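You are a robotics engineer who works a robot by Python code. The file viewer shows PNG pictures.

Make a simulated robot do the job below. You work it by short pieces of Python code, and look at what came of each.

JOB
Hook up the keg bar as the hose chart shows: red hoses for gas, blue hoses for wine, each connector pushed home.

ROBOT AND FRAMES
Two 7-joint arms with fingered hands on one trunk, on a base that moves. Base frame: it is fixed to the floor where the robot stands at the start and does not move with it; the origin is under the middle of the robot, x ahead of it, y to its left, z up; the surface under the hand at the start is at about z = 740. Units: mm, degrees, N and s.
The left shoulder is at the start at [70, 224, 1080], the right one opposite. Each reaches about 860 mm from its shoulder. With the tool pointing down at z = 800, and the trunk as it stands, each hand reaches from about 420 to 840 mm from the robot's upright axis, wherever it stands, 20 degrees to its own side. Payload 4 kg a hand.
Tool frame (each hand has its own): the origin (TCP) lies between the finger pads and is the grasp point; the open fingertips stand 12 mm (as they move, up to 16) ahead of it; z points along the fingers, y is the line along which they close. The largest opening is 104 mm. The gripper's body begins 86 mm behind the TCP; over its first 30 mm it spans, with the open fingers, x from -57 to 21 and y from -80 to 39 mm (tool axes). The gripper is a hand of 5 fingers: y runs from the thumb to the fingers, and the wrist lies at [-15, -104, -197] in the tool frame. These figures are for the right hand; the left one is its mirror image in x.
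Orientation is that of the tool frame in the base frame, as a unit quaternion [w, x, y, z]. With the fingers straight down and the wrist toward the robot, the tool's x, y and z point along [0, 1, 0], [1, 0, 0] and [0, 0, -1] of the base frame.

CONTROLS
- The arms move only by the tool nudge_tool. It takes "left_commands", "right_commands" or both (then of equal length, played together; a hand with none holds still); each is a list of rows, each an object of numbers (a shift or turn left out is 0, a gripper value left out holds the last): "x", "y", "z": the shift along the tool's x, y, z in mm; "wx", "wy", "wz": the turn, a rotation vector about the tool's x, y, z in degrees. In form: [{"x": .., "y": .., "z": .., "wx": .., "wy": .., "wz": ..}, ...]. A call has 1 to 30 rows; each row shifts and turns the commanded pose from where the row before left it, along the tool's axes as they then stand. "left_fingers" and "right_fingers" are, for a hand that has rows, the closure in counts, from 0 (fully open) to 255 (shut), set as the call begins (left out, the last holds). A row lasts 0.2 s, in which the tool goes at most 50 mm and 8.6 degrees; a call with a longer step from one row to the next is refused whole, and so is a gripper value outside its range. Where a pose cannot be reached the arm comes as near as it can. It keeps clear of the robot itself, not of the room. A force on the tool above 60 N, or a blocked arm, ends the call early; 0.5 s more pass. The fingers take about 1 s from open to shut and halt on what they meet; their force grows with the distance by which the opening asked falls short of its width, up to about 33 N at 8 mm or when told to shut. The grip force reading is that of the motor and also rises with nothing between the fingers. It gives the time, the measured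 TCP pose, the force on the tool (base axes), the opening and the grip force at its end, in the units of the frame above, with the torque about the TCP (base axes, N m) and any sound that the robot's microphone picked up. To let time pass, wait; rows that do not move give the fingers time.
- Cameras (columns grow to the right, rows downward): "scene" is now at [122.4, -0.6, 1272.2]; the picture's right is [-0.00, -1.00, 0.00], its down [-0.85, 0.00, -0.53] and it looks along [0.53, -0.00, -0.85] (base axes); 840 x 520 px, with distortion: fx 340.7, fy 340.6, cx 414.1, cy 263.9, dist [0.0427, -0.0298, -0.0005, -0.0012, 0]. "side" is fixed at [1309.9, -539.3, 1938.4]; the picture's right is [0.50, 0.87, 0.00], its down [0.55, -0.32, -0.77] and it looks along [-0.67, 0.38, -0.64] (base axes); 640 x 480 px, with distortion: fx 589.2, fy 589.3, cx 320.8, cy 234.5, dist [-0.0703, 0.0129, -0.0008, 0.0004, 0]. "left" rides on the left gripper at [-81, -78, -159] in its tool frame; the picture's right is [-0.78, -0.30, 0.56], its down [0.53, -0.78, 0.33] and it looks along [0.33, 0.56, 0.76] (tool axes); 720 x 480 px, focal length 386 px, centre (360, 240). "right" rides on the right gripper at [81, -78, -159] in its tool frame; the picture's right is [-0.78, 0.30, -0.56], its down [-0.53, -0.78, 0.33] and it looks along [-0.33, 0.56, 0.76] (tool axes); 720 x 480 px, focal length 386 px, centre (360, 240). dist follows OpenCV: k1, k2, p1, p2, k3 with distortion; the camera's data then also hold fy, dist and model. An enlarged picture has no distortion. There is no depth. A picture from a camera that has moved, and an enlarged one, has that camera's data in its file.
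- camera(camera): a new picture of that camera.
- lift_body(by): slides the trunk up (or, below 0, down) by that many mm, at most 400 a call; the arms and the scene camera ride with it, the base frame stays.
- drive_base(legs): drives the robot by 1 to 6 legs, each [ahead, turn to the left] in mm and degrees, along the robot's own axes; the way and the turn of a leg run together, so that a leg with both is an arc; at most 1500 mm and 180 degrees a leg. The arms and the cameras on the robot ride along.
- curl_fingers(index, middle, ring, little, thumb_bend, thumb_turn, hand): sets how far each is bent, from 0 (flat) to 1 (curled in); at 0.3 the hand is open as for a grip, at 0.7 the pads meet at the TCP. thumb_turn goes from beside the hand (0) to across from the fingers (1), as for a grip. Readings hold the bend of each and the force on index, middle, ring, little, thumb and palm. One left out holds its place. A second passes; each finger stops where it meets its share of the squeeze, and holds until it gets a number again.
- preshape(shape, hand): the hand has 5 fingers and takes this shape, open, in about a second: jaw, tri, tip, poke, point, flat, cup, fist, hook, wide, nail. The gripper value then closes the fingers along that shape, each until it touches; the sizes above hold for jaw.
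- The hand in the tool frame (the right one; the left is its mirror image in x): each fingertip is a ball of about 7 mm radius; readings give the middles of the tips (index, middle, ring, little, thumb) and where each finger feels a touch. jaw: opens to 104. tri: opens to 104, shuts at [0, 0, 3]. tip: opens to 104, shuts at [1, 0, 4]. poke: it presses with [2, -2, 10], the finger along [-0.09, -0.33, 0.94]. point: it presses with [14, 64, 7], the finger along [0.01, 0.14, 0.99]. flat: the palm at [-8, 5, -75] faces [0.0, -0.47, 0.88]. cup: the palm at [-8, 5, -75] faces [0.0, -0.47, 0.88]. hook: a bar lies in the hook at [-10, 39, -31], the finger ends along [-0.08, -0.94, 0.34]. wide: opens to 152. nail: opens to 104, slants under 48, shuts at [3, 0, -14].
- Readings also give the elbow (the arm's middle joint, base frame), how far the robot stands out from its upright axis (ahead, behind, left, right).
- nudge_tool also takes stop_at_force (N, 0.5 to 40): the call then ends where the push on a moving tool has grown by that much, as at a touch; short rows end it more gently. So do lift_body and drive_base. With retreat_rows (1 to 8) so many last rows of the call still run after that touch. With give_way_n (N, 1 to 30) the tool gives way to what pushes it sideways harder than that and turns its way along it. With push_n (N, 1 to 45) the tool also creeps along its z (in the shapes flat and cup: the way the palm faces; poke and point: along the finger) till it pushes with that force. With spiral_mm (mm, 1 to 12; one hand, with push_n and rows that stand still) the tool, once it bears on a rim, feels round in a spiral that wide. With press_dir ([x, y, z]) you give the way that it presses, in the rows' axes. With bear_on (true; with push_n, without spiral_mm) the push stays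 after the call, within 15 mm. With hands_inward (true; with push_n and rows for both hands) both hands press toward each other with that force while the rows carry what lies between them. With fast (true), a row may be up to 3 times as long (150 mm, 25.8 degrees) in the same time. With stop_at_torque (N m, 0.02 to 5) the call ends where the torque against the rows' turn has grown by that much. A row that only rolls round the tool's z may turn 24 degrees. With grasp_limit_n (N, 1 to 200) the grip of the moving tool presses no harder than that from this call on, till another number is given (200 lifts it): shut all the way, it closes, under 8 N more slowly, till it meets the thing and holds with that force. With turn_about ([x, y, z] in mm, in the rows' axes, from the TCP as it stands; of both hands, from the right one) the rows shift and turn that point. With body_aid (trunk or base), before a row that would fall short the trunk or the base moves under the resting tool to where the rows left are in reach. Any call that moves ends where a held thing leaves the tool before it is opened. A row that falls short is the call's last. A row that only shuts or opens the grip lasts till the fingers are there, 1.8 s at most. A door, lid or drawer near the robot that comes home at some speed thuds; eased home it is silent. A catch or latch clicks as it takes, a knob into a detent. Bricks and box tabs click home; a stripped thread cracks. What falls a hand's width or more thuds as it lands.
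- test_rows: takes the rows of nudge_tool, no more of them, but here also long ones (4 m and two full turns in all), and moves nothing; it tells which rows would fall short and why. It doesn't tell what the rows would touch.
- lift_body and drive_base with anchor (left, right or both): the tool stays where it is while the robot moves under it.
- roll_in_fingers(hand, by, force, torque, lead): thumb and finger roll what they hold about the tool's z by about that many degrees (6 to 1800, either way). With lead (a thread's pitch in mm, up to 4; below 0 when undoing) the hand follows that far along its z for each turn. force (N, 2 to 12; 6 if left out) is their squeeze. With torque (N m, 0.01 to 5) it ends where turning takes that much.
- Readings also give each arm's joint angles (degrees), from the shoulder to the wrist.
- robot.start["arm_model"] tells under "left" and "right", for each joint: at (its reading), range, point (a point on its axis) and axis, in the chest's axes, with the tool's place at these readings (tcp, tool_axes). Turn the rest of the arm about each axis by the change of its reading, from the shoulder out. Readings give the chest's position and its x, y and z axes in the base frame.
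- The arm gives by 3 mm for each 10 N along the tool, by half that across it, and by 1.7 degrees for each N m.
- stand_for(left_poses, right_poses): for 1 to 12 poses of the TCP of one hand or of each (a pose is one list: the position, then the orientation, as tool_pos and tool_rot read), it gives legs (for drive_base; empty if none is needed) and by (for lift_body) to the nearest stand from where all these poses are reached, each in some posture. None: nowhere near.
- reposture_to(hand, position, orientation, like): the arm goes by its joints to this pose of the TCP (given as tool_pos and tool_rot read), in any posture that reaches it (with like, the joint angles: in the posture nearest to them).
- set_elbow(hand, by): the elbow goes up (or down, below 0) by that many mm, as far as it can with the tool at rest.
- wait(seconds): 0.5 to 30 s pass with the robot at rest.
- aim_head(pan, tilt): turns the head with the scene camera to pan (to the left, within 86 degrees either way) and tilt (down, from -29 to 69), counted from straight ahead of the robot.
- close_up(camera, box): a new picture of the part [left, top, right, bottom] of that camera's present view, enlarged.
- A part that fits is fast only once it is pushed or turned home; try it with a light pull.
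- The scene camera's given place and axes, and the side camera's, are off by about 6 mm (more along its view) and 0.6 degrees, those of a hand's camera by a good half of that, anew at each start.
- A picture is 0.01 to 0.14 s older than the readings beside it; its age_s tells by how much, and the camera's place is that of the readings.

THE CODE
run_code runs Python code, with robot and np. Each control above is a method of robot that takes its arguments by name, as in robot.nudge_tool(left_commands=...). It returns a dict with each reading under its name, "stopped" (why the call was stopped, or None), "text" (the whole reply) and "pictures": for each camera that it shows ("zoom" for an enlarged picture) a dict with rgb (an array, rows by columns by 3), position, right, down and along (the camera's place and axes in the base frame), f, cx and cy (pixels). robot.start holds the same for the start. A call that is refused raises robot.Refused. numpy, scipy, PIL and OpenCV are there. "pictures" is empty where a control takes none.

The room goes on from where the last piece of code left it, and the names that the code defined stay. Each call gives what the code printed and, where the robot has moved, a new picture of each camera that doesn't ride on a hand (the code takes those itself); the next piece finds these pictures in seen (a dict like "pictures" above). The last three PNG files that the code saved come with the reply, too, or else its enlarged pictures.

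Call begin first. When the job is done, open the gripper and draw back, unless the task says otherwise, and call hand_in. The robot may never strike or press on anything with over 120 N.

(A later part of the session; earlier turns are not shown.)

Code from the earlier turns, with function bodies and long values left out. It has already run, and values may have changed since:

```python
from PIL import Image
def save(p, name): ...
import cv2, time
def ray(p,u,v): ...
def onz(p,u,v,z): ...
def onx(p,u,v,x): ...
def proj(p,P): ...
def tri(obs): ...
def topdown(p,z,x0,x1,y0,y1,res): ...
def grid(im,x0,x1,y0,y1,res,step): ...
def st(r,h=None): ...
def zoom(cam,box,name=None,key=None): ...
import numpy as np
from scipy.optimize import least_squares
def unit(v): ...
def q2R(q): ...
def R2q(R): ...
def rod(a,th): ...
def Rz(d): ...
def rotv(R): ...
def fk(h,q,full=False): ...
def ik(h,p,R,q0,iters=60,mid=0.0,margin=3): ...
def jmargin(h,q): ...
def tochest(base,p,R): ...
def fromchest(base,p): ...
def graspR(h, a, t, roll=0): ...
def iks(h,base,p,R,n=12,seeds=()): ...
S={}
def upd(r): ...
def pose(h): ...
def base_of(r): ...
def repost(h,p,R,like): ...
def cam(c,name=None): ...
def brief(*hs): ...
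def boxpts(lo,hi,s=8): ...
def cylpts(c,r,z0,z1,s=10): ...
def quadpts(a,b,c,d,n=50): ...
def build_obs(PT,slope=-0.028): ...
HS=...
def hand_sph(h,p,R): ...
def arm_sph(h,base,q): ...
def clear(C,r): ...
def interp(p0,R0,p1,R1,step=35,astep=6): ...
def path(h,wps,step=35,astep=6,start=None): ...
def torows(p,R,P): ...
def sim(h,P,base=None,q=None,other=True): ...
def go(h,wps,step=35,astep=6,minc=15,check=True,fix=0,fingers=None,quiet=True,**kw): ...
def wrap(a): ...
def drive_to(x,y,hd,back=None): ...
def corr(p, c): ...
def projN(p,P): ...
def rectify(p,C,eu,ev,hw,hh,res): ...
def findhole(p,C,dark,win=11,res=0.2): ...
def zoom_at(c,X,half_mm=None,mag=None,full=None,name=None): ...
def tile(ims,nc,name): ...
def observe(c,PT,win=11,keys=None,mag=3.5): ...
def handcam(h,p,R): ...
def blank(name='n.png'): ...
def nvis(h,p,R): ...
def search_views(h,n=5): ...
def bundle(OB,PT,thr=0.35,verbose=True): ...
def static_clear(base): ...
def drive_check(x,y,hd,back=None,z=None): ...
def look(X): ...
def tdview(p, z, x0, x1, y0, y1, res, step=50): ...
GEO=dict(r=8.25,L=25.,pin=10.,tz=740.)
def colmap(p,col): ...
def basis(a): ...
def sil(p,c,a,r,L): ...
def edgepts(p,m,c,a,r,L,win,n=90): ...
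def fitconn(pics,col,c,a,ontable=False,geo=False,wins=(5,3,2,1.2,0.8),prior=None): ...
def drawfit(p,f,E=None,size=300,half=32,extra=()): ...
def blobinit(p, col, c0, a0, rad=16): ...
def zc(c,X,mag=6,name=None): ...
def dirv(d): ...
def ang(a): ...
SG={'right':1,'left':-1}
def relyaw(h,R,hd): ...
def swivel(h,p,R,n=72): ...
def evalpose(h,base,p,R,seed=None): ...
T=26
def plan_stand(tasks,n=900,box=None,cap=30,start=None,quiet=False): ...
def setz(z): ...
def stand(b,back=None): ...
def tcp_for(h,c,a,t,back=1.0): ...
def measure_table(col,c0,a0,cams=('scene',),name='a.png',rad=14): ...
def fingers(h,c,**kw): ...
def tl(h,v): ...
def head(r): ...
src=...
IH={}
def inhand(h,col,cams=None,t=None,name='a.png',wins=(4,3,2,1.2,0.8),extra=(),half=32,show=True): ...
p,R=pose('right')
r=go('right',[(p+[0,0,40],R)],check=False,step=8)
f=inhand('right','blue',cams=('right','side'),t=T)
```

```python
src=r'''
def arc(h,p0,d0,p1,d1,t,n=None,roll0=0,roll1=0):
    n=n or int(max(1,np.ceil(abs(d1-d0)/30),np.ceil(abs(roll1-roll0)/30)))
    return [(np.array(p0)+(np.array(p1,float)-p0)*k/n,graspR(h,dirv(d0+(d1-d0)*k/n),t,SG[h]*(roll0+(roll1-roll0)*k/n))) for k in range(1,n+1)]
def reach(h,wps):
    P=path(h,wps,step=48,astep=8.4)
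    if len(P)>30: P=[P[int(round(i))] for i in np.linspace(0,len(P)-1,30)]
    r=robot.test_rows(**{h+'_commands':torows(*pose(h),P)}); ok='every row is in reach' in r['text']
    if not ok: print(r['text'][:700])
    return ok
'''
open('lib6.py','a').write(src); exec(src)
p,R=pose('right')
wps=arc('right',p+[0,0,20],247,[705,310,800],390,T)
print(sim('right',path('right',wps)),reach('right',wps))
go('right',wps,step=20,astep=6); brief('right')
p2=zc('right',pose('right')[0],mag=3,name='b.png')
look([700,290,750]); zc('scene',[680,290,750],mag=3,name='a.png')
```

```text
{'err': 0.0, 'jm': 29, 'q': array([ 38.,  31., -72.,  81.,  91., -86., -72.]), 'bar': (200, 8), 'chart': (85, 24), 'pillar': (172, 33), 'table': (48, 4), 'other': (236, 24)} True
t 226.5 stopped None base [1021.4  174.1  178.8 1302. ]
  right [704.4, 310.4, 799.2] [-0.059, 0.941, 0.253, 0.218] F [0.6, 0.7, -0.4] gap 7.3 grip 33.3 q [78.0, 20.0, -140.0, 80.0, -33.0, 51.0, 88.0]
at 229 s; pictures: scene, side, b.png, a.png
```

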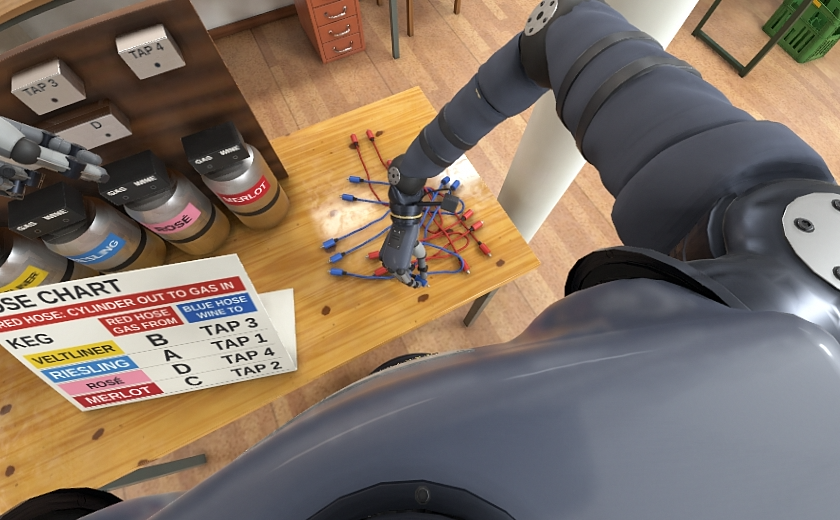

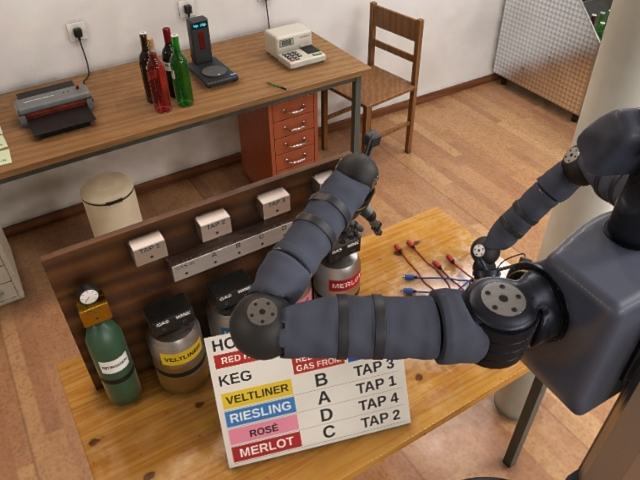

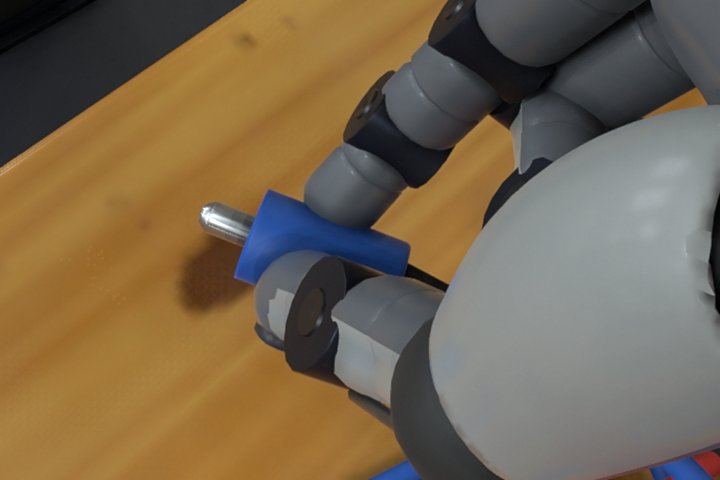

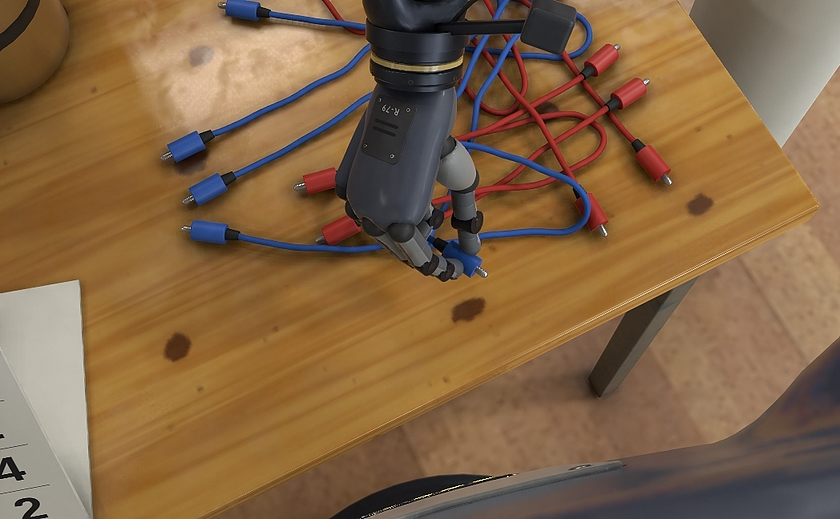

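```python
src=r'''
def occl(p,Q,sph):
    if sph is None or len(Q)==0: return np.zeros(len(Q),bool)
    C,r,cc=sph; z=(C-p['position'])@p['along']; zc_=(cc-p['position'])@p['along']; k=(z>20)&(z<zc_+4)
    if not k.any(): return np.zeros(len(Q),bool)
    u=projN(p,C[k]); rr=r[k]*p['f']/z[k]
    return (np.linalg.norm(Q[:,None]-u[None],axis=2)<rr[None]).any(1)
def finger_sph(h):
    p,R=pose(h); ft=np.array(S[h+'_fingertips'],float); out=[]
    for i,d,r in ((0,[0.1*SG[h],0.55,-0.83],8.3),(1,[0,0.55,-0.83],8.3),(4,[0,-0.45,-0.89],9.8)):
        if ft[i][2]<-20: continue
        for s in (0,6,12,18,26,34): out.append(np.r_[ft[i]+np.array(d)*s,r+s*0.07])
    out=np.array(out); return out[:,:3]@R.T+p,out[:,3]
def fitconn(pics,col,c,a,ontable=False,geo=False,wins=(5,3,2,1.2,0.8),prior=None,sph=None):
    ms=[cv2.GaussianBlur(colmap(p,col),(0,0),0.8) for p in pics]; c=np.array(c,float); a=unit(a); r,L=GEO['r'],GEO['L']
    c00,a00=c.copy(),a.copy()
    for win in wins:
        E=[edgepts(p,m,c,a,r,L,win) for p,m in zip(pics,ms)]; e1,e2=basis(a)
        if sph is not None: E=[(Q[~occl(p,Q,(sph[0],sph[1],c))],k) for p,(Q,k) in zip(pics,E)]
        if sum(len(e[0]) for e in E)<5: return dict(c=c,a=a,r=r,L=L,n=[len(e[0]) for e in E],rms=9,E=E)
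        def un(x): return c+x[:3],unit(a+x[3]*e1/12+x[4]*e2/12),r+(x[5] if geo else 0),L+(x[6] if geo else 0)
        def res(x):
            cc,aa,rr,LL=un(x); out=[]
            for p,(Q,k) in zip(pics,E):
                if len(Q)==0: continue
                _,eq=sil(p,cc,aa,rr,LL); out.append((Q@eq[:,:2].T+eq[:,2]).max(1)/k)
            out=np.concatenate(out); s=max(0.15,win/5)*np.where(out<0,0.6,1.5); out=np.sign(out)*np.sqrt(np.log1p((out/s)**2))*s
            pr=[x[5]*0.01,x[6]*0.01]+list((cc-c00)*0.03)+list((aa-a00)*0.3)
            if ontable: pr+=[(cc[2]-GEO['tz']-rr)*5,aa[2]*60]
            if prior: pr+=list(prior(cc,aa))
            return np.r_[out,pr]
        s=least_squares(res,np.zeros(7),x_scale=1.0,max_nfev=30); c,a,r,L=un(s.x)
    n=sum(len(e[0]) for e in E); rms=float(np.sqrt((s.fun[:n]**2).mean()))
    return dict(c=c,a=a,r=r,L=L,n=[len(e[0]) for e in E],rms=round(rms,2),E=E)
def inhand(h,col,cams=None,t=None,name='a.png',wins=(4,3,2,1.2,0.8),extra=(),half=32,pics=None):
    p,R=pose(h); sg=SG[h]
    if h in IH and t is None: c0,a0=IH[h]
    else:
        t=np.radians(t or T); a0=np.array([sg*np.cos(t),0,np.sin(t)]); c0=np.array([0,-1.5,4.])
    c,a=p+R@c0,R@a0; cams=cams or (h,'scene')
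    pics=pics or [zc(k,c,mag=6 if k in('scene','side') else (3.5 if k==h else 4)) for k in cams]
    ft=np.array(S[h+'_fingertips'],float); mid=np.array([0,(ft[0,1]+ft[4,1])/2+0.3,4.5])
    def prior(cc,aa):
        ci,ai=R.T@(cc-p),R.T@aa; d=ci-mid; return (d-ai*(d@ai))*0.15
    f=fitconn(pics,col,c,a,wins=wins,sph=finger_sph(h),prior=prior); ci,ai=R.T@(f['c']-p),R.T@f['a']; IH[h]=(ci,ai)
    tip=ci+ai*(GEO['L']/2+GEO['pin'])
    print(h,'c',ci,'tilt',round(np.degrees(np.arctan2(ai[2],sg*ai[0])),1),'yaw',round(np.degrees(np.arcsin(ai[1])),1),'tip',tip,f['n'],f['rms'])
    f['ims']=[drawfit(q,f,extra=extra,half=half) for q in pics]
    if name: tile(f['ims'],len(pics),name)
    f['pics']=pics; return f
'''
open('lib7.py','w').write(src); exec(src)
f=inhand('right','blue',t=15,name=None); ims=f['ims']
upd(robot.wait(seconds=15))
f=inhand('right','blue',name=None); tile(ims+f['ims'],4,'a.png'); print(S['right_touch'])
```

```text
right c [ 0.02 -2.1   9.27] tilt 21.7 yaw -0.4 tip [20.41 -2.24 17.39] [35, 13] 0.17
right c [ 0.02 -2.1   9.27] tilt 21.7 yaw -0.4 tip [20.41 -2.24 17.39] [0, 0] 9
[[1.1, 5.8, 4.6], None, None, None, [2.0, -7.0, 3.5]]
at 244 s; pictures: scene, side, a.png
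```

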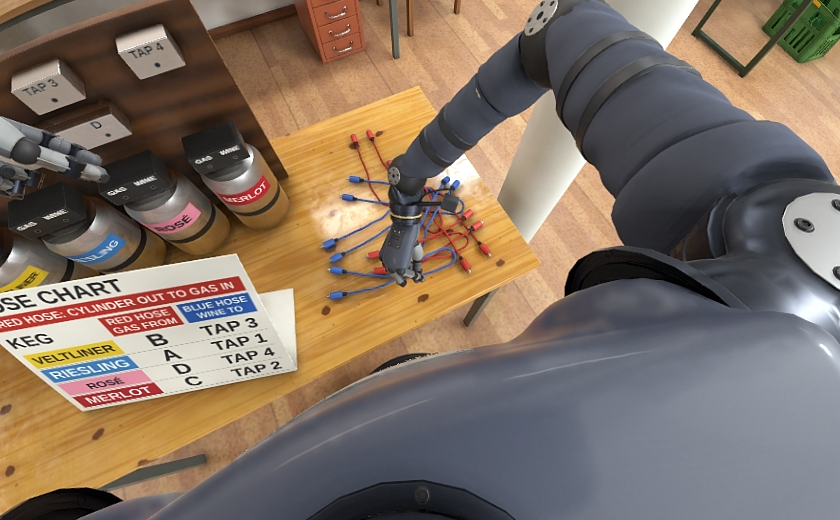

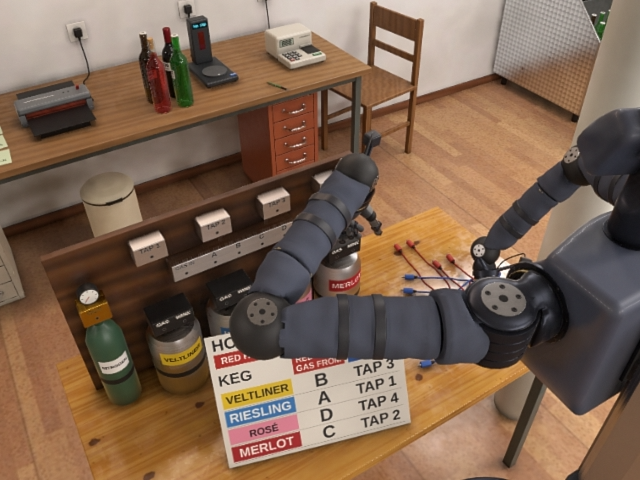

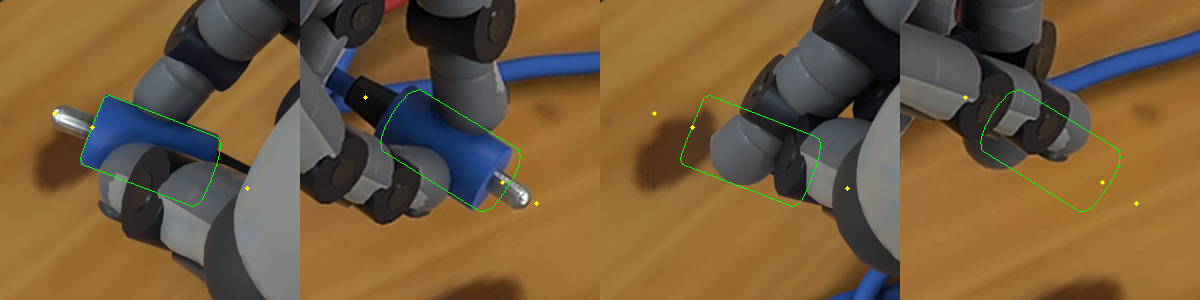

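```python
IH.clear()
upd(robot.preshape(shape='tri',hand='right')); fingers('right',178)
HS[4]=[9,19,3.5,7]; HS[5]=[-9,19,3.5,7]; HS[6]=[9,30,-14,9]; HS[7]=[-9,30,-14,9]; HS[8]=[10,42,-36,10]; HS[9]=[-9,42,-36,10]
p,R=pose('right'); go('right',[(p+[0,0,30],R)])
look([620,250,750]); pp=zc('scene',[600,250,750],mag=2.5); Image.fromarray(tdview(pp,748,520,790,60,480,0.6)).save('a.png')
go('right',arc('right',pose('right')[0],390,[620,230,830],250,T),step=25); brief('right')
```

```text
sim right {'err': 65.0, 'jm': 3, 'q': array([ -26.,  -20.,    2.,  112., -161.,   41.,  169.]), 'bar': (232, 6), 'chart': (151, 24), 'pillar': (103, 33), 'table': (73, 5), 'other': (255, 24)}
Traceback (most recent call last):
  File "code45", line 7, in <module>
    go('right',arc('right',pose('right')[0],390,[620,230,830],250,T),step=25); brief('right')
    ~~^^^^^^^^^^^^^^^^^^^^^^^^^^^^^^^^^^^^^^^^^^^^^^^^^^^^^^^^^^^^^^^^^^^^^^^
Exception: path not clear
at 251 s; pictures: scene, side, a.png
```

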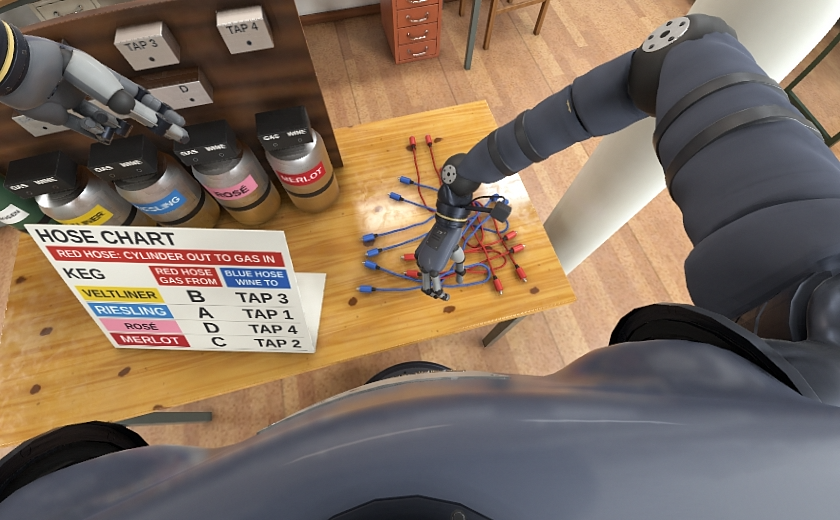

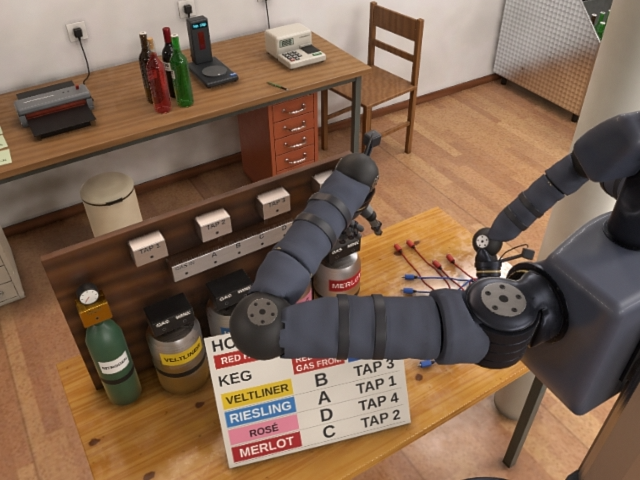

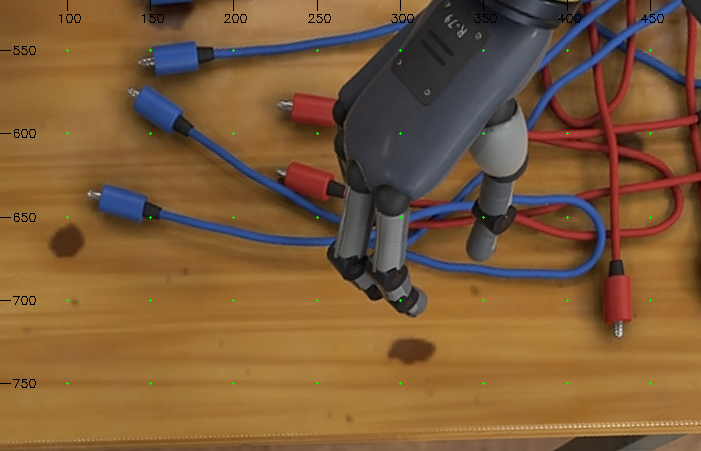

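```python
p,R=pose('right'); go('right',[([650,330,980],R)]); 
Rt=graspR('right',dirv(275),20); pt=np.array([600,330,980.]); s,q=evalpose('right',base_of(S),pt,Rt); print(s,q)
r=repost('right',pt,Rt,q); brief('right')
look([600,250,750]); pp=zc('scene',[600,200,750],mag=3); Image.fromarray(tdview(pp,748,480,790,60,480,0.6)).save('a.png')
fA=measure_table('blue',[642,133,746.5],dirv(257),name=None,rad=8)
```

```text
16.78863449057863 [ 14.98  52.12 -35.49 132.21  35.13 -65.29  56.98]
t 256.3 stopped None base [1021.2  173.   178.8 1300.3]
  right [601.1, 330.7, 979.2] [0.116, 0.727, -0.664, 0.128] F [0.4, 0.3, 0.7] gap 30.9 grip 0.0 q [15.0, 52.0, -35.0, 133.0, 35.0, -66.0, 57.0]
conn [641.66 133.83 746.55] 255.0 pitch 0.0 [83] 0.11
at 257 s; pictures: scene, side, a.png
```

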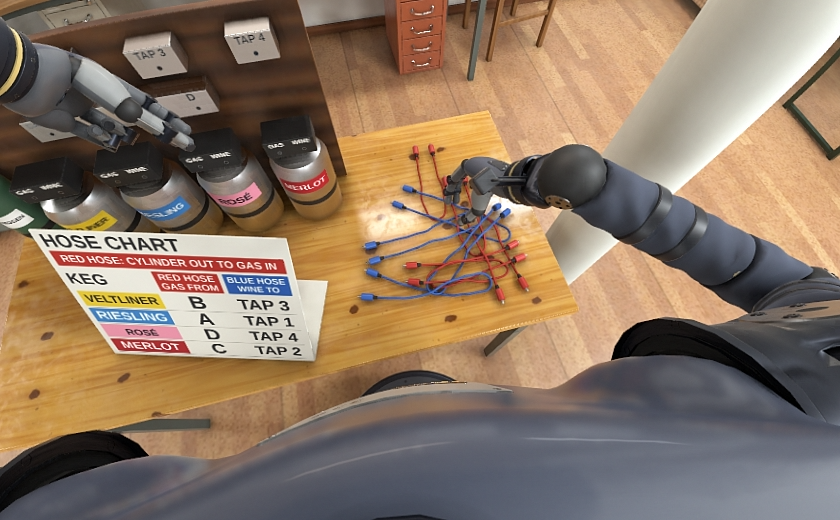

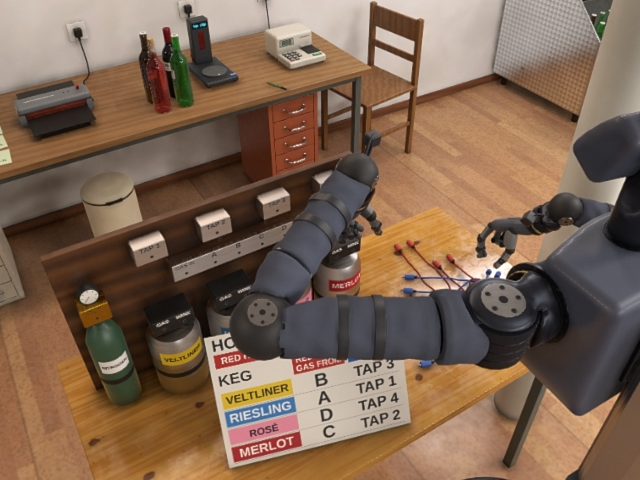

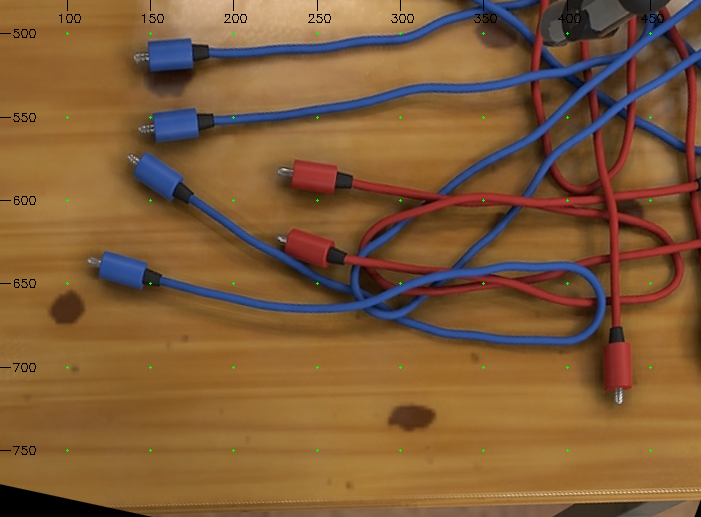

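```python
T=16
p,R=tcp_for('right',fA['c'],fA['a'],T,back=1.3); p[2]=756
go('right',[([590,220,880],R),(p+[0,0,25],R)],fix=1)
f=measure_table('blue',fA['c'],fA['a'],cams=('right',),name=None,rad=5)
p,R=tcp_for('right',f['c'],f['a'],T,back=1.3); p[2]=756
go('right',[(p,R)],check=False,step=6,fix=1)
r=upd(robot.nudge_tool(right_commands=[{}]*4,push_n=2,press_dir=tl('right',[0,0,-1]))); brief('right'); print(S['right_finger forces'],r.get('right_touch'))
r=upd(robot.nudge_tool(right_commands=[{}]*12,right_fingers=255,grasp_limit_n=6,push_n=2,press_dir=tl('right',[0,0,-1]))); brief('right'); print(S['right_finger forces'],r.get('right_touch'),S['right_fingertips'])
def hshot(h,mag=4):
    u=np.array([338,320]) if h=='right' else np.array([382,320]); w,hh=360/mag,240/mag
    p=zoom(h,[u[0]-w,u[1]-hh,u[0]+w,u[1]+hh]); return corr(p,h)
s0=hshot('right')
p,R=pose('right'); r=go('right',[(p+[0,0,15],R)],check=False,step=5); brief('right'); print(S['right_finger forces'],r.get('right_touch'))
s1=hshot('right')
tile([s0['rgb'],s1['rgb']],2,'a.png')
```

```text
conn [642.08 134.66 746.55] 253.8 pitch -0.0 [68] 0.09
t 262.7 stopped None base [1021.4  172.9  178.8 1300.6]
  right [643.1, 136.3, 754.2] [-0.113, -0.595, 0.791, -0.081] F [-0.1, 0.2, 1.6] gap 31.1 grip 0.1 q [4.0, 10.0, -61.0, 94.0, -27.0, -66.0, 90.0]
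[0.0, 2.3, 0.0, 0.0, 0.0, 0.0] [None, [-13.0, 20.2, 11.4], None, None, None]
t 265.9 stopped None base [1021.6  172.9  178.8 1300.6]
  right [644.1, 135.1, 753.3] [-0.113, -0.596, 0.791, -0.083] F [0.1, 0.4, 2.8] gap 8.7 grip 6.1 q [4.0, 10.0, -61.0, 94.0, -27.0, -67.0, 90.0]
[3.9, 2.3, 0.0, 0.0, 6.2, 0.0] [[7.8, 4.8, 7.0], [-9.3, 7.0, 4.2], None, None, [-0.9, -7.6, 3.8]] [[8.8, 9.9, 5.1], [-8.4, 12.9, 4.2], [-25.2, -4.3, -66.0], [-36.9, -5.8, -71.6], [0.0, -12.9, 2.5]]
t 267.0 stopped None base [1021.3  172.9  178.8 1300.5]
  right [642.9, 136.0, 768.3] [-0.112, -0.595, 0.791, -0.083] F [0.4, 0.3, -0.4] gap 8.7 grip 5.5 q [4.0, 10.0, -61.0, 96.0, -26.0, -69.0, 88.0]
[3.0, 2.3, 0.0, 0.0, 5.5, 0.0] [[8.4, 4.6, 6.6], [-9.1, 7.4, 4.4], None, None, [-0.1, -8.1, 3.9]]
at 267 s; pictures: scene, side, a.png
```

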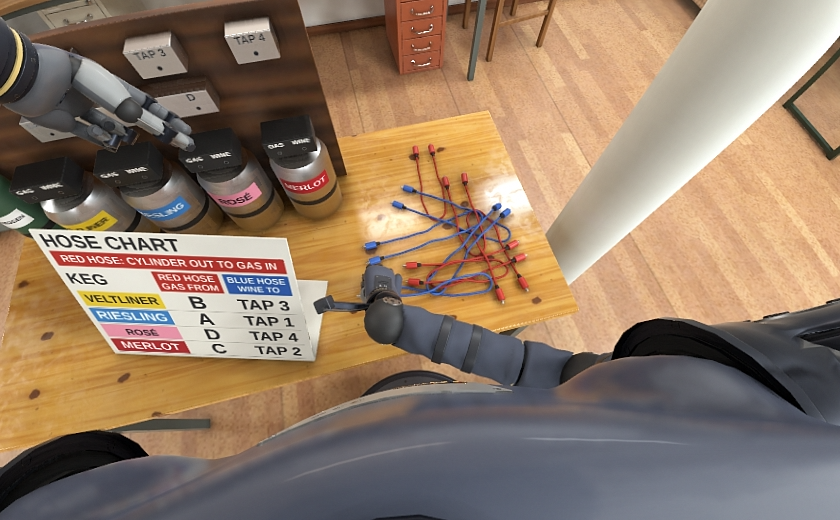

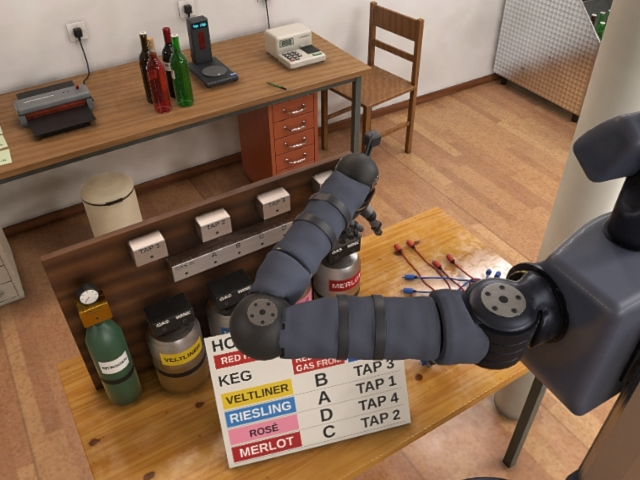

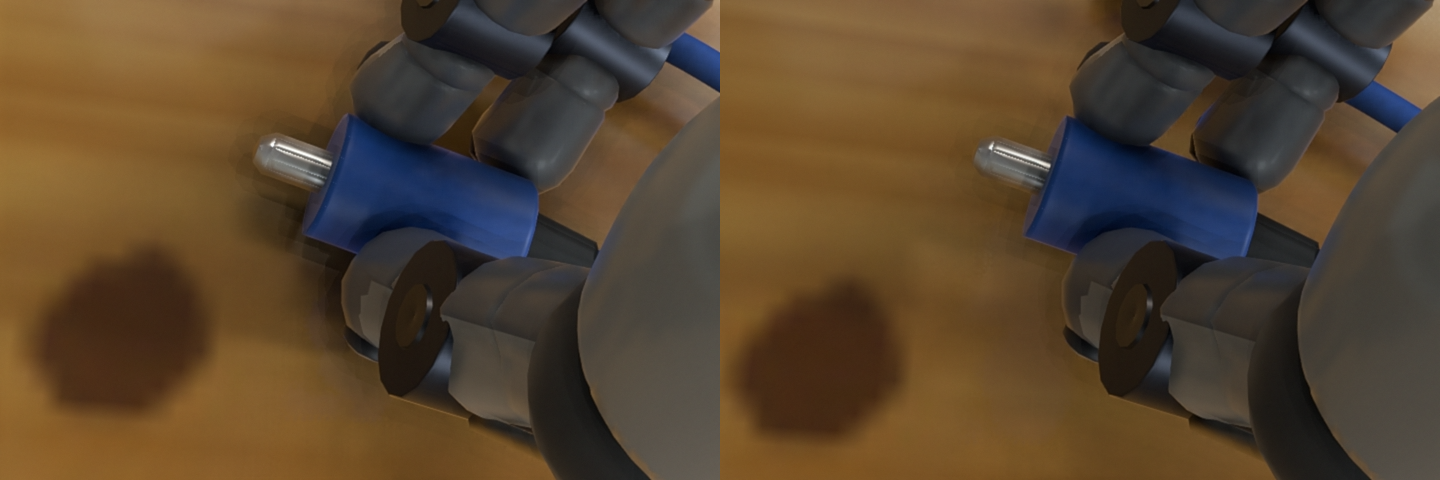

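```python
ims=[s1['rgb']]
for i in range(3):
    r=upd(robot.wait(seconds=10)); print(S['right_finger_gap'],S['right_finger forces'],r.get('right_touch')); ims.append(hshot('right')['rgb'])
tile([cv2.resize(np.asarray(i)[60:360,200:650],None,fx=1.2,fy=1.2) for i in ims],2,'a.png')
```

```text
11.4 [3.1, 2.3, 0.0, 0.0, 5.5, 0.0] [[8.0, 4.8, 6.6], [-8.7, 6.9, 4.2], None, None, [-0.2, -9.1, 3.9]]
10.6 [3.2, 2.1, 0.0, 0.0, 5.5, 0.1] [[8.6, 4.9, 6.1], [-8.9, 7.1, 4.2], None, None, [0.5, -8.7, 4.4]]
9.4 [3.3, 2.2, 0.0, 0.0, 5.8, 0.0] [[9.0, 5.1, 5.6], [-10.2, 6.8, 4.0], None, None, [1.2, -8.5, 3.9]]
at 297 s; pictures: scene, side, a.png
```

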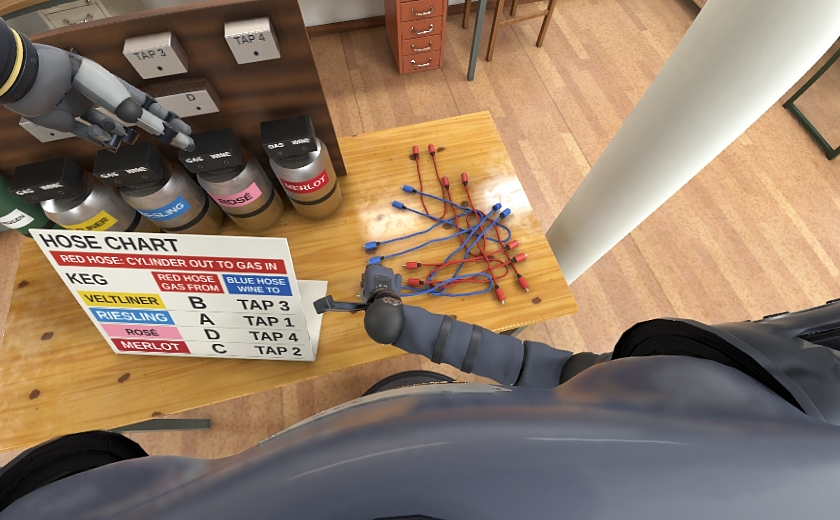

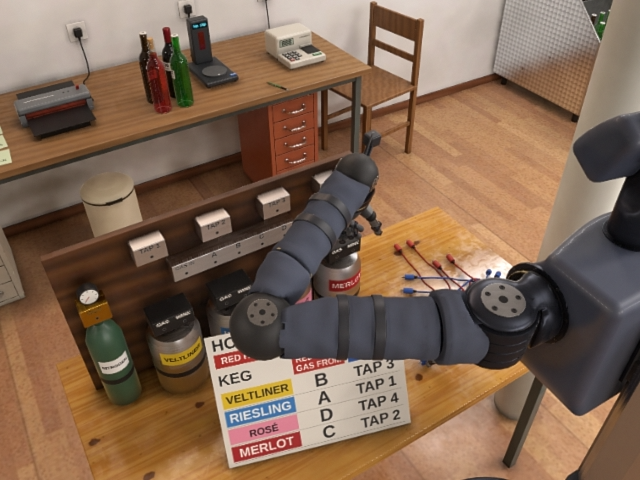

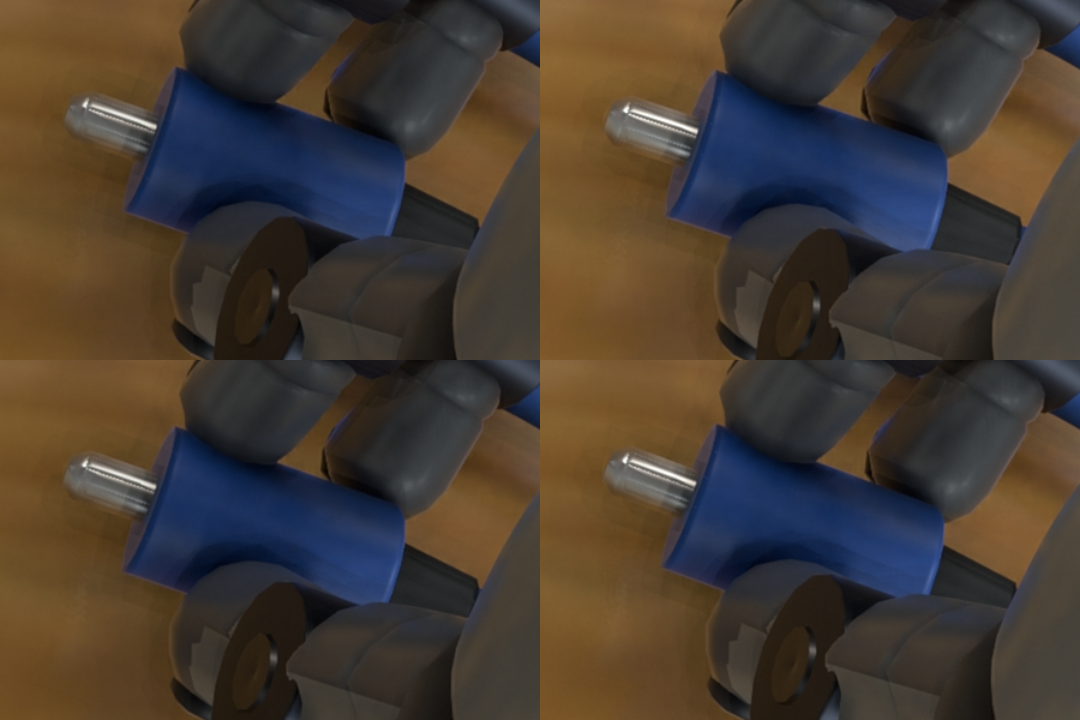

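```python
ims=[ims[-1]]
r=upd(robot.nudge_tool(right_commands=[{}]*8,right_fingers=255,grasp_limit_n=15)); print(S['right_finger_gap'],S['right_finger forces'],r.get('right_touch')); ims.append(hshot('right')['rgb'])
r=upd(robot.wait(seconds=8)); print(S['right_finger_gap'],S['right_finger forces'],r.get('right_touch')); ims.append(hshot('right')['rgb'])
r=upd(robot.nudge_tool(right_commands=[{}]*8,right_fingers=255,grasp_limit_n=6)); print(S['right_finger_gap'],S['right_finger forces'],r.get('right_touch')); ims.append(hshot('right')['rgb'])
tile([cv2.resize(np.asarray(i)[60:360,200:650],None,fx=1.2,fy=1.2) for i in ims],2,'a.png')
```

```text
9.5 [7.2, 5.9, 0.0, 0.0, 13.9, 0.0] [[7.7, 5.1, 5.7], [-10.3, 6.7, 4.1], None, None, [-0.1, -8.0, 4.3]]
8.5 [6.1, 6.2, 0.0, 0.1, 13.1, 0.0] [[8.5, 5.4, 5.0], [-10.3, 7.5, 3.9], None, None, [-0.1, -8.0, 3.8]]
8.2 [2.6, 2.6, 0.0, 0.0, 5.6, 0.0] [[7.8, 3.5, 5.9], [-10.1, 7.9, 5.0], None, None, [0.3, -8.2, 4.1]]
at 308 s; pictures: scene, side, a.png
```

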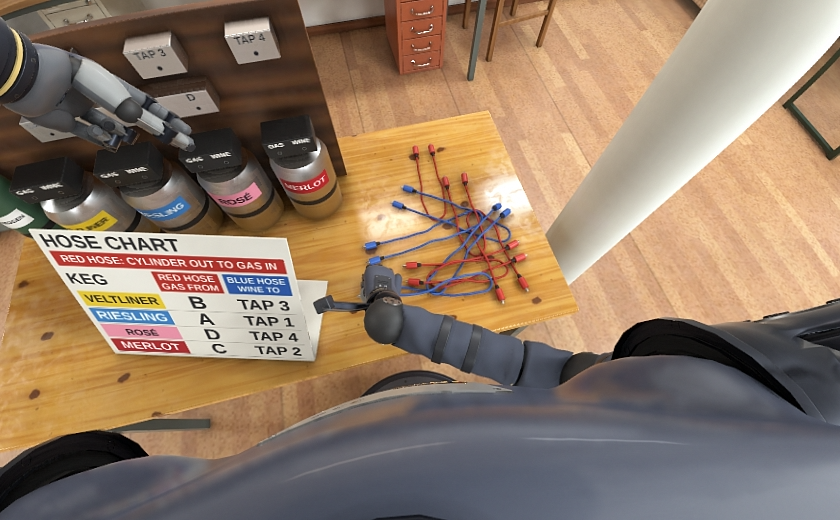

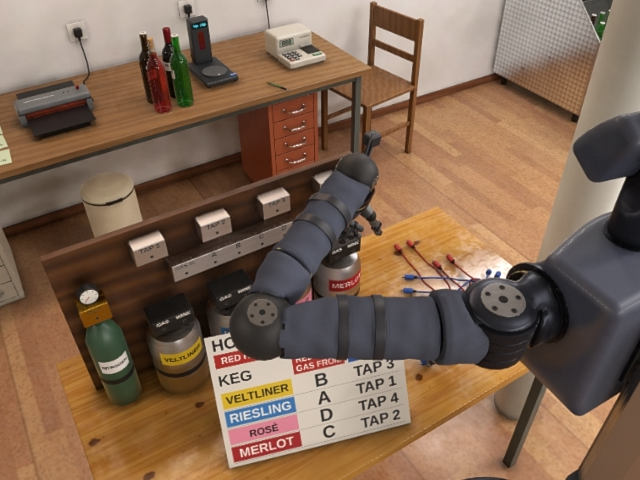

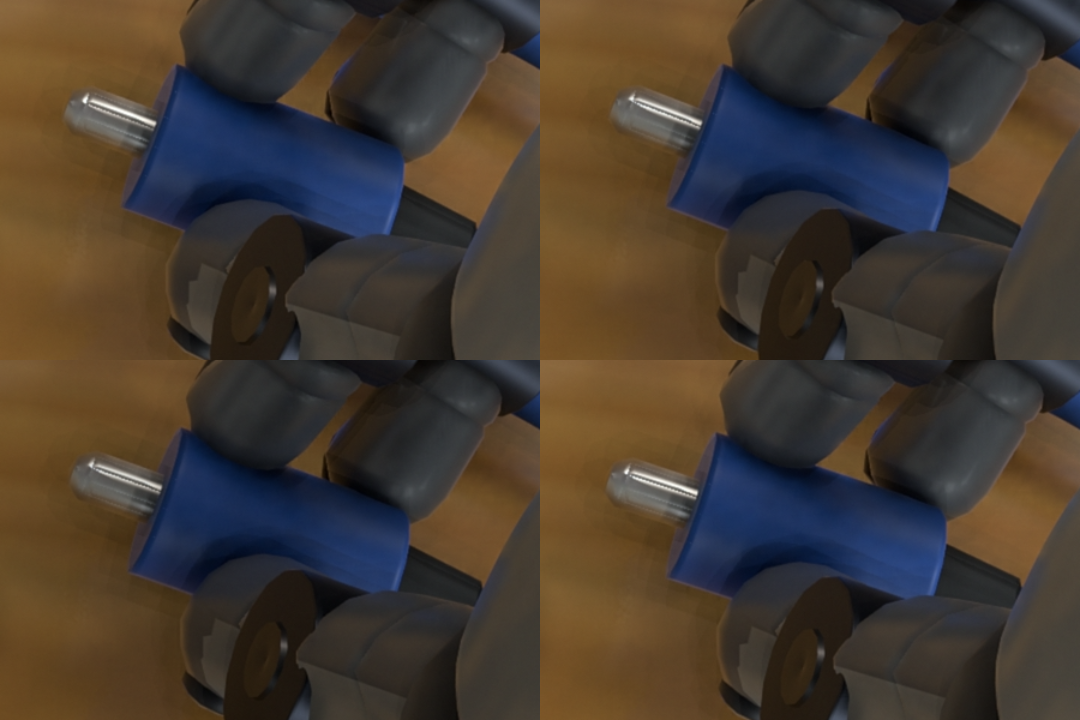

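```python
p,R=pose('left'); go('left',[(p+[60,-150,30],R)])
p,R=pose('right'); R2=graspR('right',dirv(255),T,15)
go('right',[(p+[0,20,100],R),([570,230,1050],R2)],step=18); brief('right'); print(S['right_finger forces'])
look([600,250,850]); zc('scene',[620,250,850],mag=2,name='a.png'); zc('side',[620,250,870],mag=2.2,name='b.png')
```

```text
t 313.8 stopped None base [1020.9  173.5  178.8 1300.1]
  right [569.8, 230.6, 1048.5] [-0.029, -0.58, 0.792, -0.187] F [1.0, 0.2, -1.0] gap 10.0 grip 6.0 q [35.0, 15.0, -37.0, 123.0, 26.0, -115.0, 72.0]
[3.5, 1.5, 0.0, 0.0, 4.9, 0.1]
at 316 s; pictures: scene, side, a.png, b.png
```

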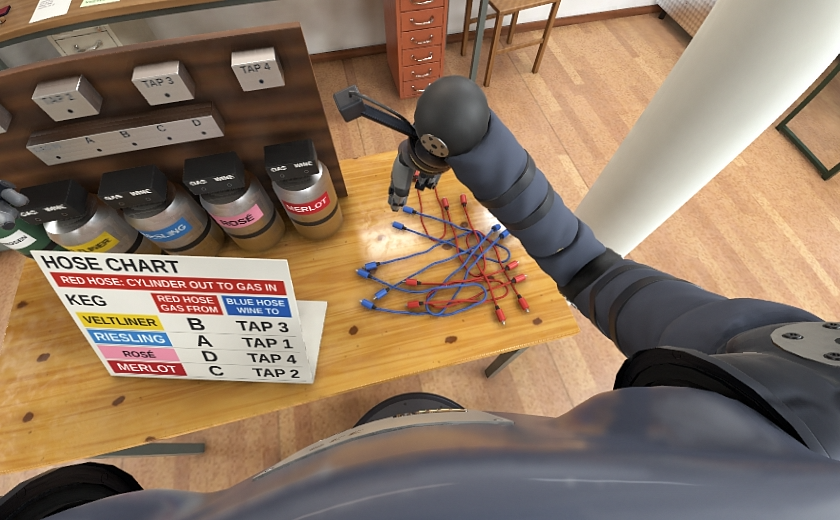

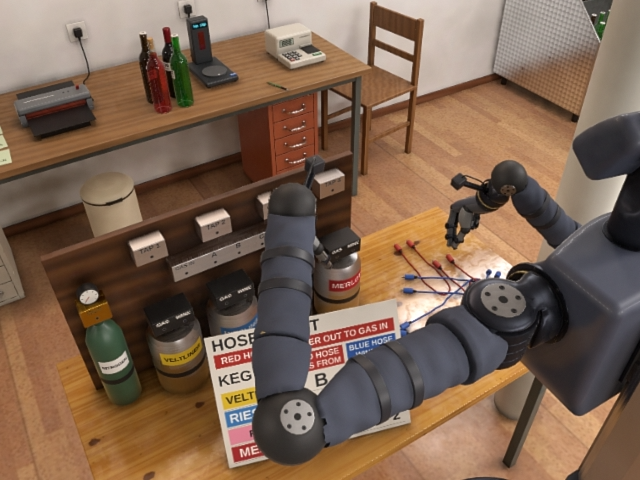

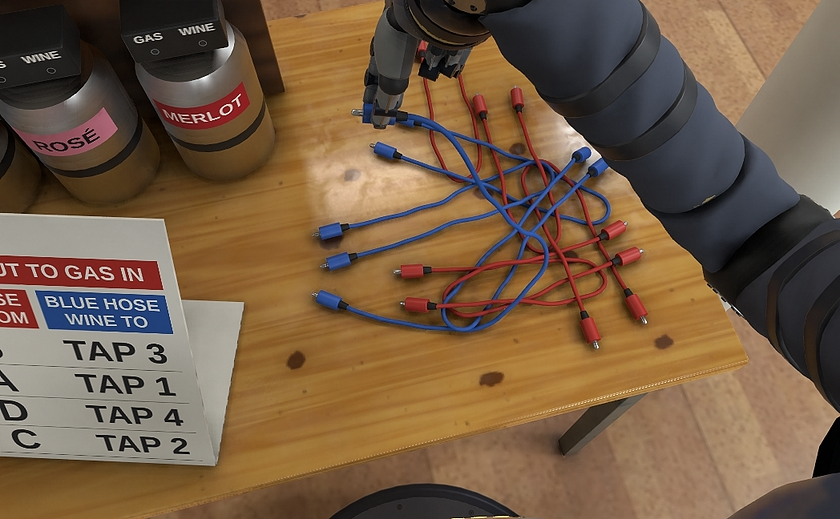

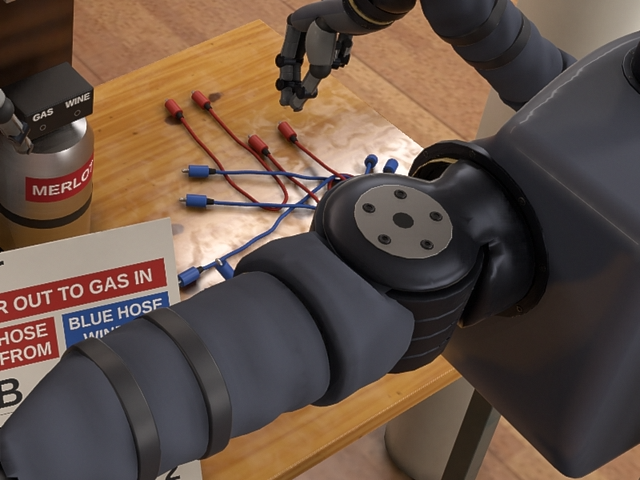

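```python
r=upd(robot.wait(seconds=3)); print(head(r), S['right_force'],S['right_torque'])
fingers('right',178)
p,R=pose('right'); go('right',[([560,400,1050],graspR('right',dirv(255),T,30))]); brief('right')
pp=zc('scene',[580,250,750],mag=2.6); Image.fromarray(tdview(pp,748,420,790,60,560,0.6)).save('a.png')
zc('scene',[540,170,750],mag=6,name='b.png')
```

```text
[] [0.0, 1.0, -0.1] [0.01, -0.01, -0.01]
t 322.1 stopped None base [1021.4  173.1  178.8 1300.6]
  right [559.0, 400.6, 1050.1] [0.05, -0.553, 0.781, -0.287] F [0.0, -0.2, -0.6] gap 30.9 grip 0.0 q [41.0, 49.0, -33.0, 112.0, 67.0, -100.0, 66.0]
at 322 s; pictures: scene, side, a.png, b.png
```

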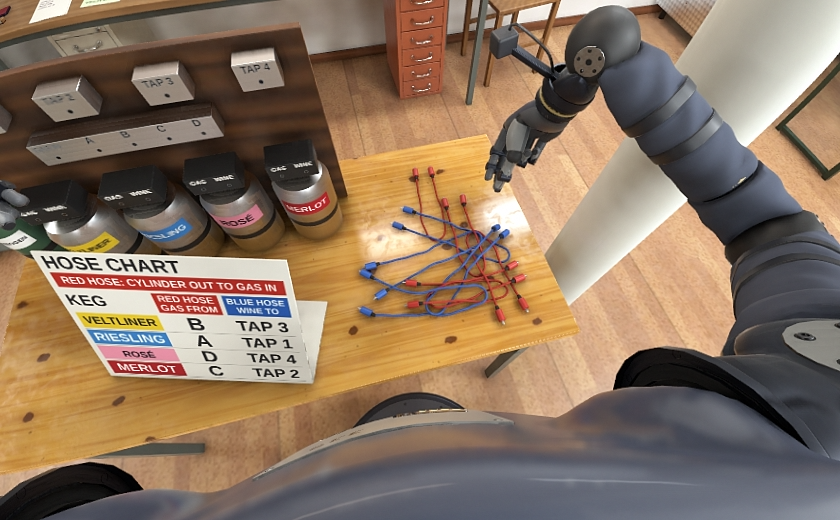

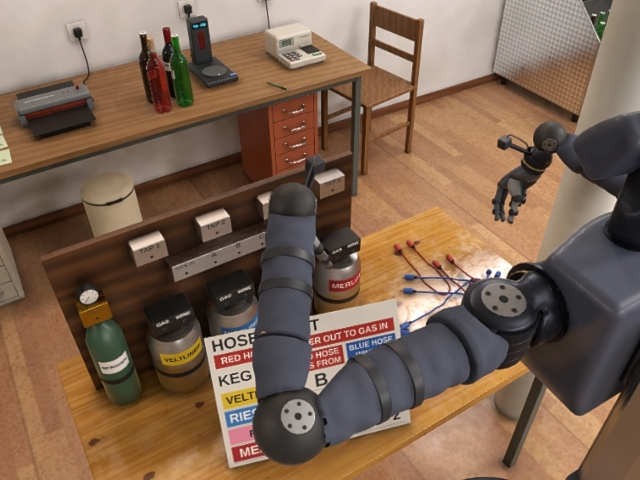

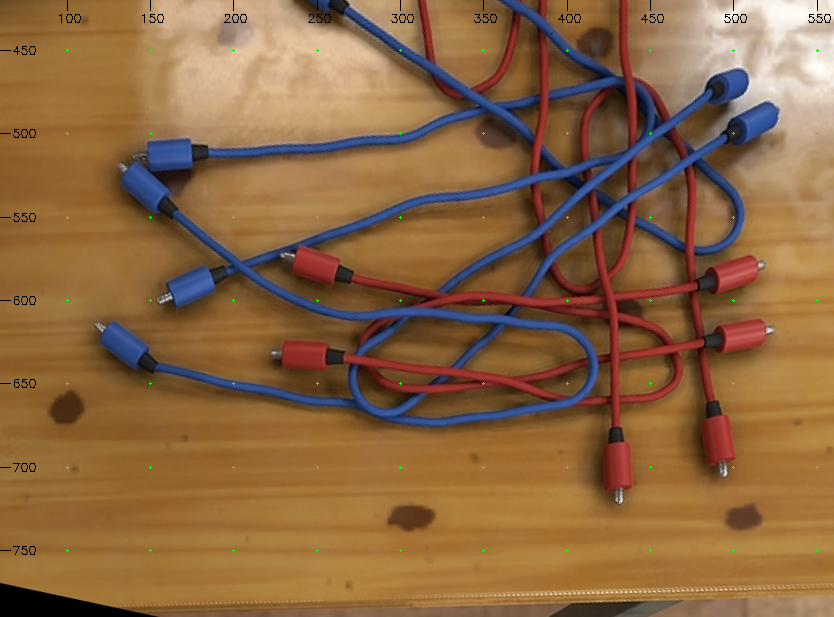

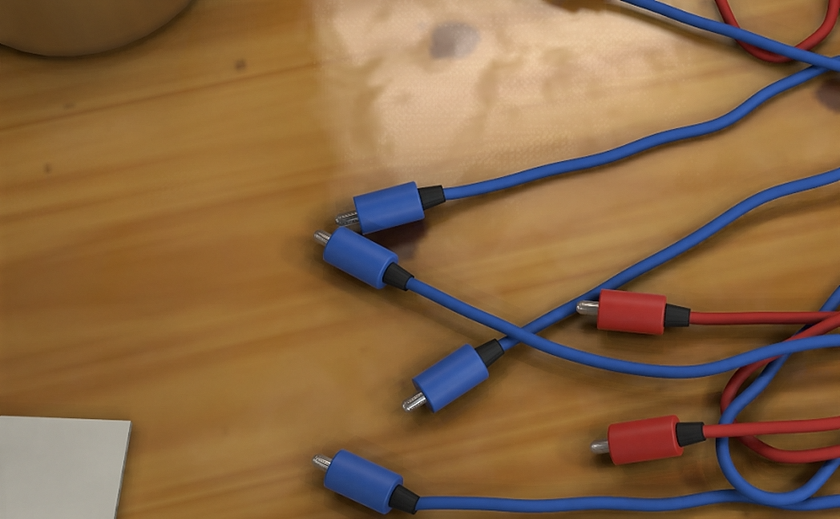

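```python
T=12
fB=measure_table('blue',[628,135,746.5],dirv(232),name=None,rad=8)
src=r'''
def grasp_pose(h,f,t,back=1.3,roll=-2):
    R=graspR(h,f['a']*[1,1,0],t,SG[h]*roll); a=unit(f['a']*[1,1,0])
    p=f['c']-a*(back+4*np.sin(np.radians(t)))+np.cross(a,[0,0,1.])*0; p[2]=f['c'][2]+9.5
    return p,R
def gstate(h):
    ft=np.array(S[h+'_fingertips']); tc=S.get(h+'_touch') or [None]*5
    print('   gap',S[h+'_finger_gap'],'F',S[h+'_finger forces'],'d',[None if tc[i] is None else (np.array(tc[i])-ft[i]).round(1).tolist() for i in (0,1,4)],'touch',[tc[i] for i in (0,1,4)])
def upd(r):
    for h in('left','right'):
        if h+'_tool_pos' in r: S.pop(h+'_touch',None)
    S.update({k:v for k,v in r.items() if k not in('pictures',)}); return r
def hshot(h,mag=4):
    u=np.array([338,320]) if h=='right' else np.array([382,320]); w,hh=360/mag,240/mag
    p=zoom(h,[u[0]-w,u[1]-hh,u[0]+w,u[1]+hh]); return corr(p,h)
def crop(p): return np.asarray(p['rgb'])[60:360,135:645].copy()
def tl(h,v): return [float(x) for x in pose(h)[1].T@np.array(v,float)]
def nud(h,rows,fingers=None,**kw):
    a={h+'_commands':rows}
    if fingers is not None: a[h+'_fingers']=int(fingers)
    return upd(robot.nudge_tool(**a,**kw))
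'''
open('lib7.py','a').write(src); exec(src)
p,R=grasp_pose('right',fB,T); print(R[:,1], evalpose('right',base_of(S),p,R))
go('right',[([570,240,900],R),(p+[0,0,25],R)],fix=1)
f=measure_table('blue',fB['c'],fB['a'],cams=('right',),name=None,rad=5)
p,R=grasp_pose('right',f,T)
go('right',[(p,R)],check=False,step=6,fix=1)
r=nud('right',[{}]*4,push_n=4,press_dir=tl('right',[0,0,-1])); brief('right'); gstate('right')
r=nud('right',[{}]*12,255,grasp_limit_n=16,push_n=4,press_dir=tl('right',[0,0,-1])); brief('right'); gstate('right')
ims=[crop(hshot('right'))]
p,R=pose('right'); r=go('right',[(p+[0,0,15],R)],check=False,step=5); brief('right'); gstate('right'); ims.append(crop(hshot('right')))
tile(ims,2,'a.png')
```

```text
conn [626.78 134.78 746.55] 232.7 pitch 0.0 [79] 0.1
[-0.8   0.61  0.03] (16.12444891124826, array([ 28.23,   5.12, -88.86,  83.91, -10.23, -92.39, 125.97]))
sim right {'err': 0.0, 'jm': 12, 'q': array([  2.,  -3., -56.,  89., -39., -84.,  97.]), 'bar': (192, 8), 'chart': (4, 24), 'pillar': (132, 37), 'table': (29, 5), 'other': (285, 24)}
Traceback (most recent call last):
  File "code52", line 28, in <module>
    go('right',[([570,240,900],R),(p+[0,0,25],R)],fix=1)
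    ~~^^^^^^^^^^^^^^^^^^^^^^^^^^^^^^^^^^^^^^^^^^^^^^^^^^
Exception: path not clear
at 322 s; pictures: 412_zoom.png
```

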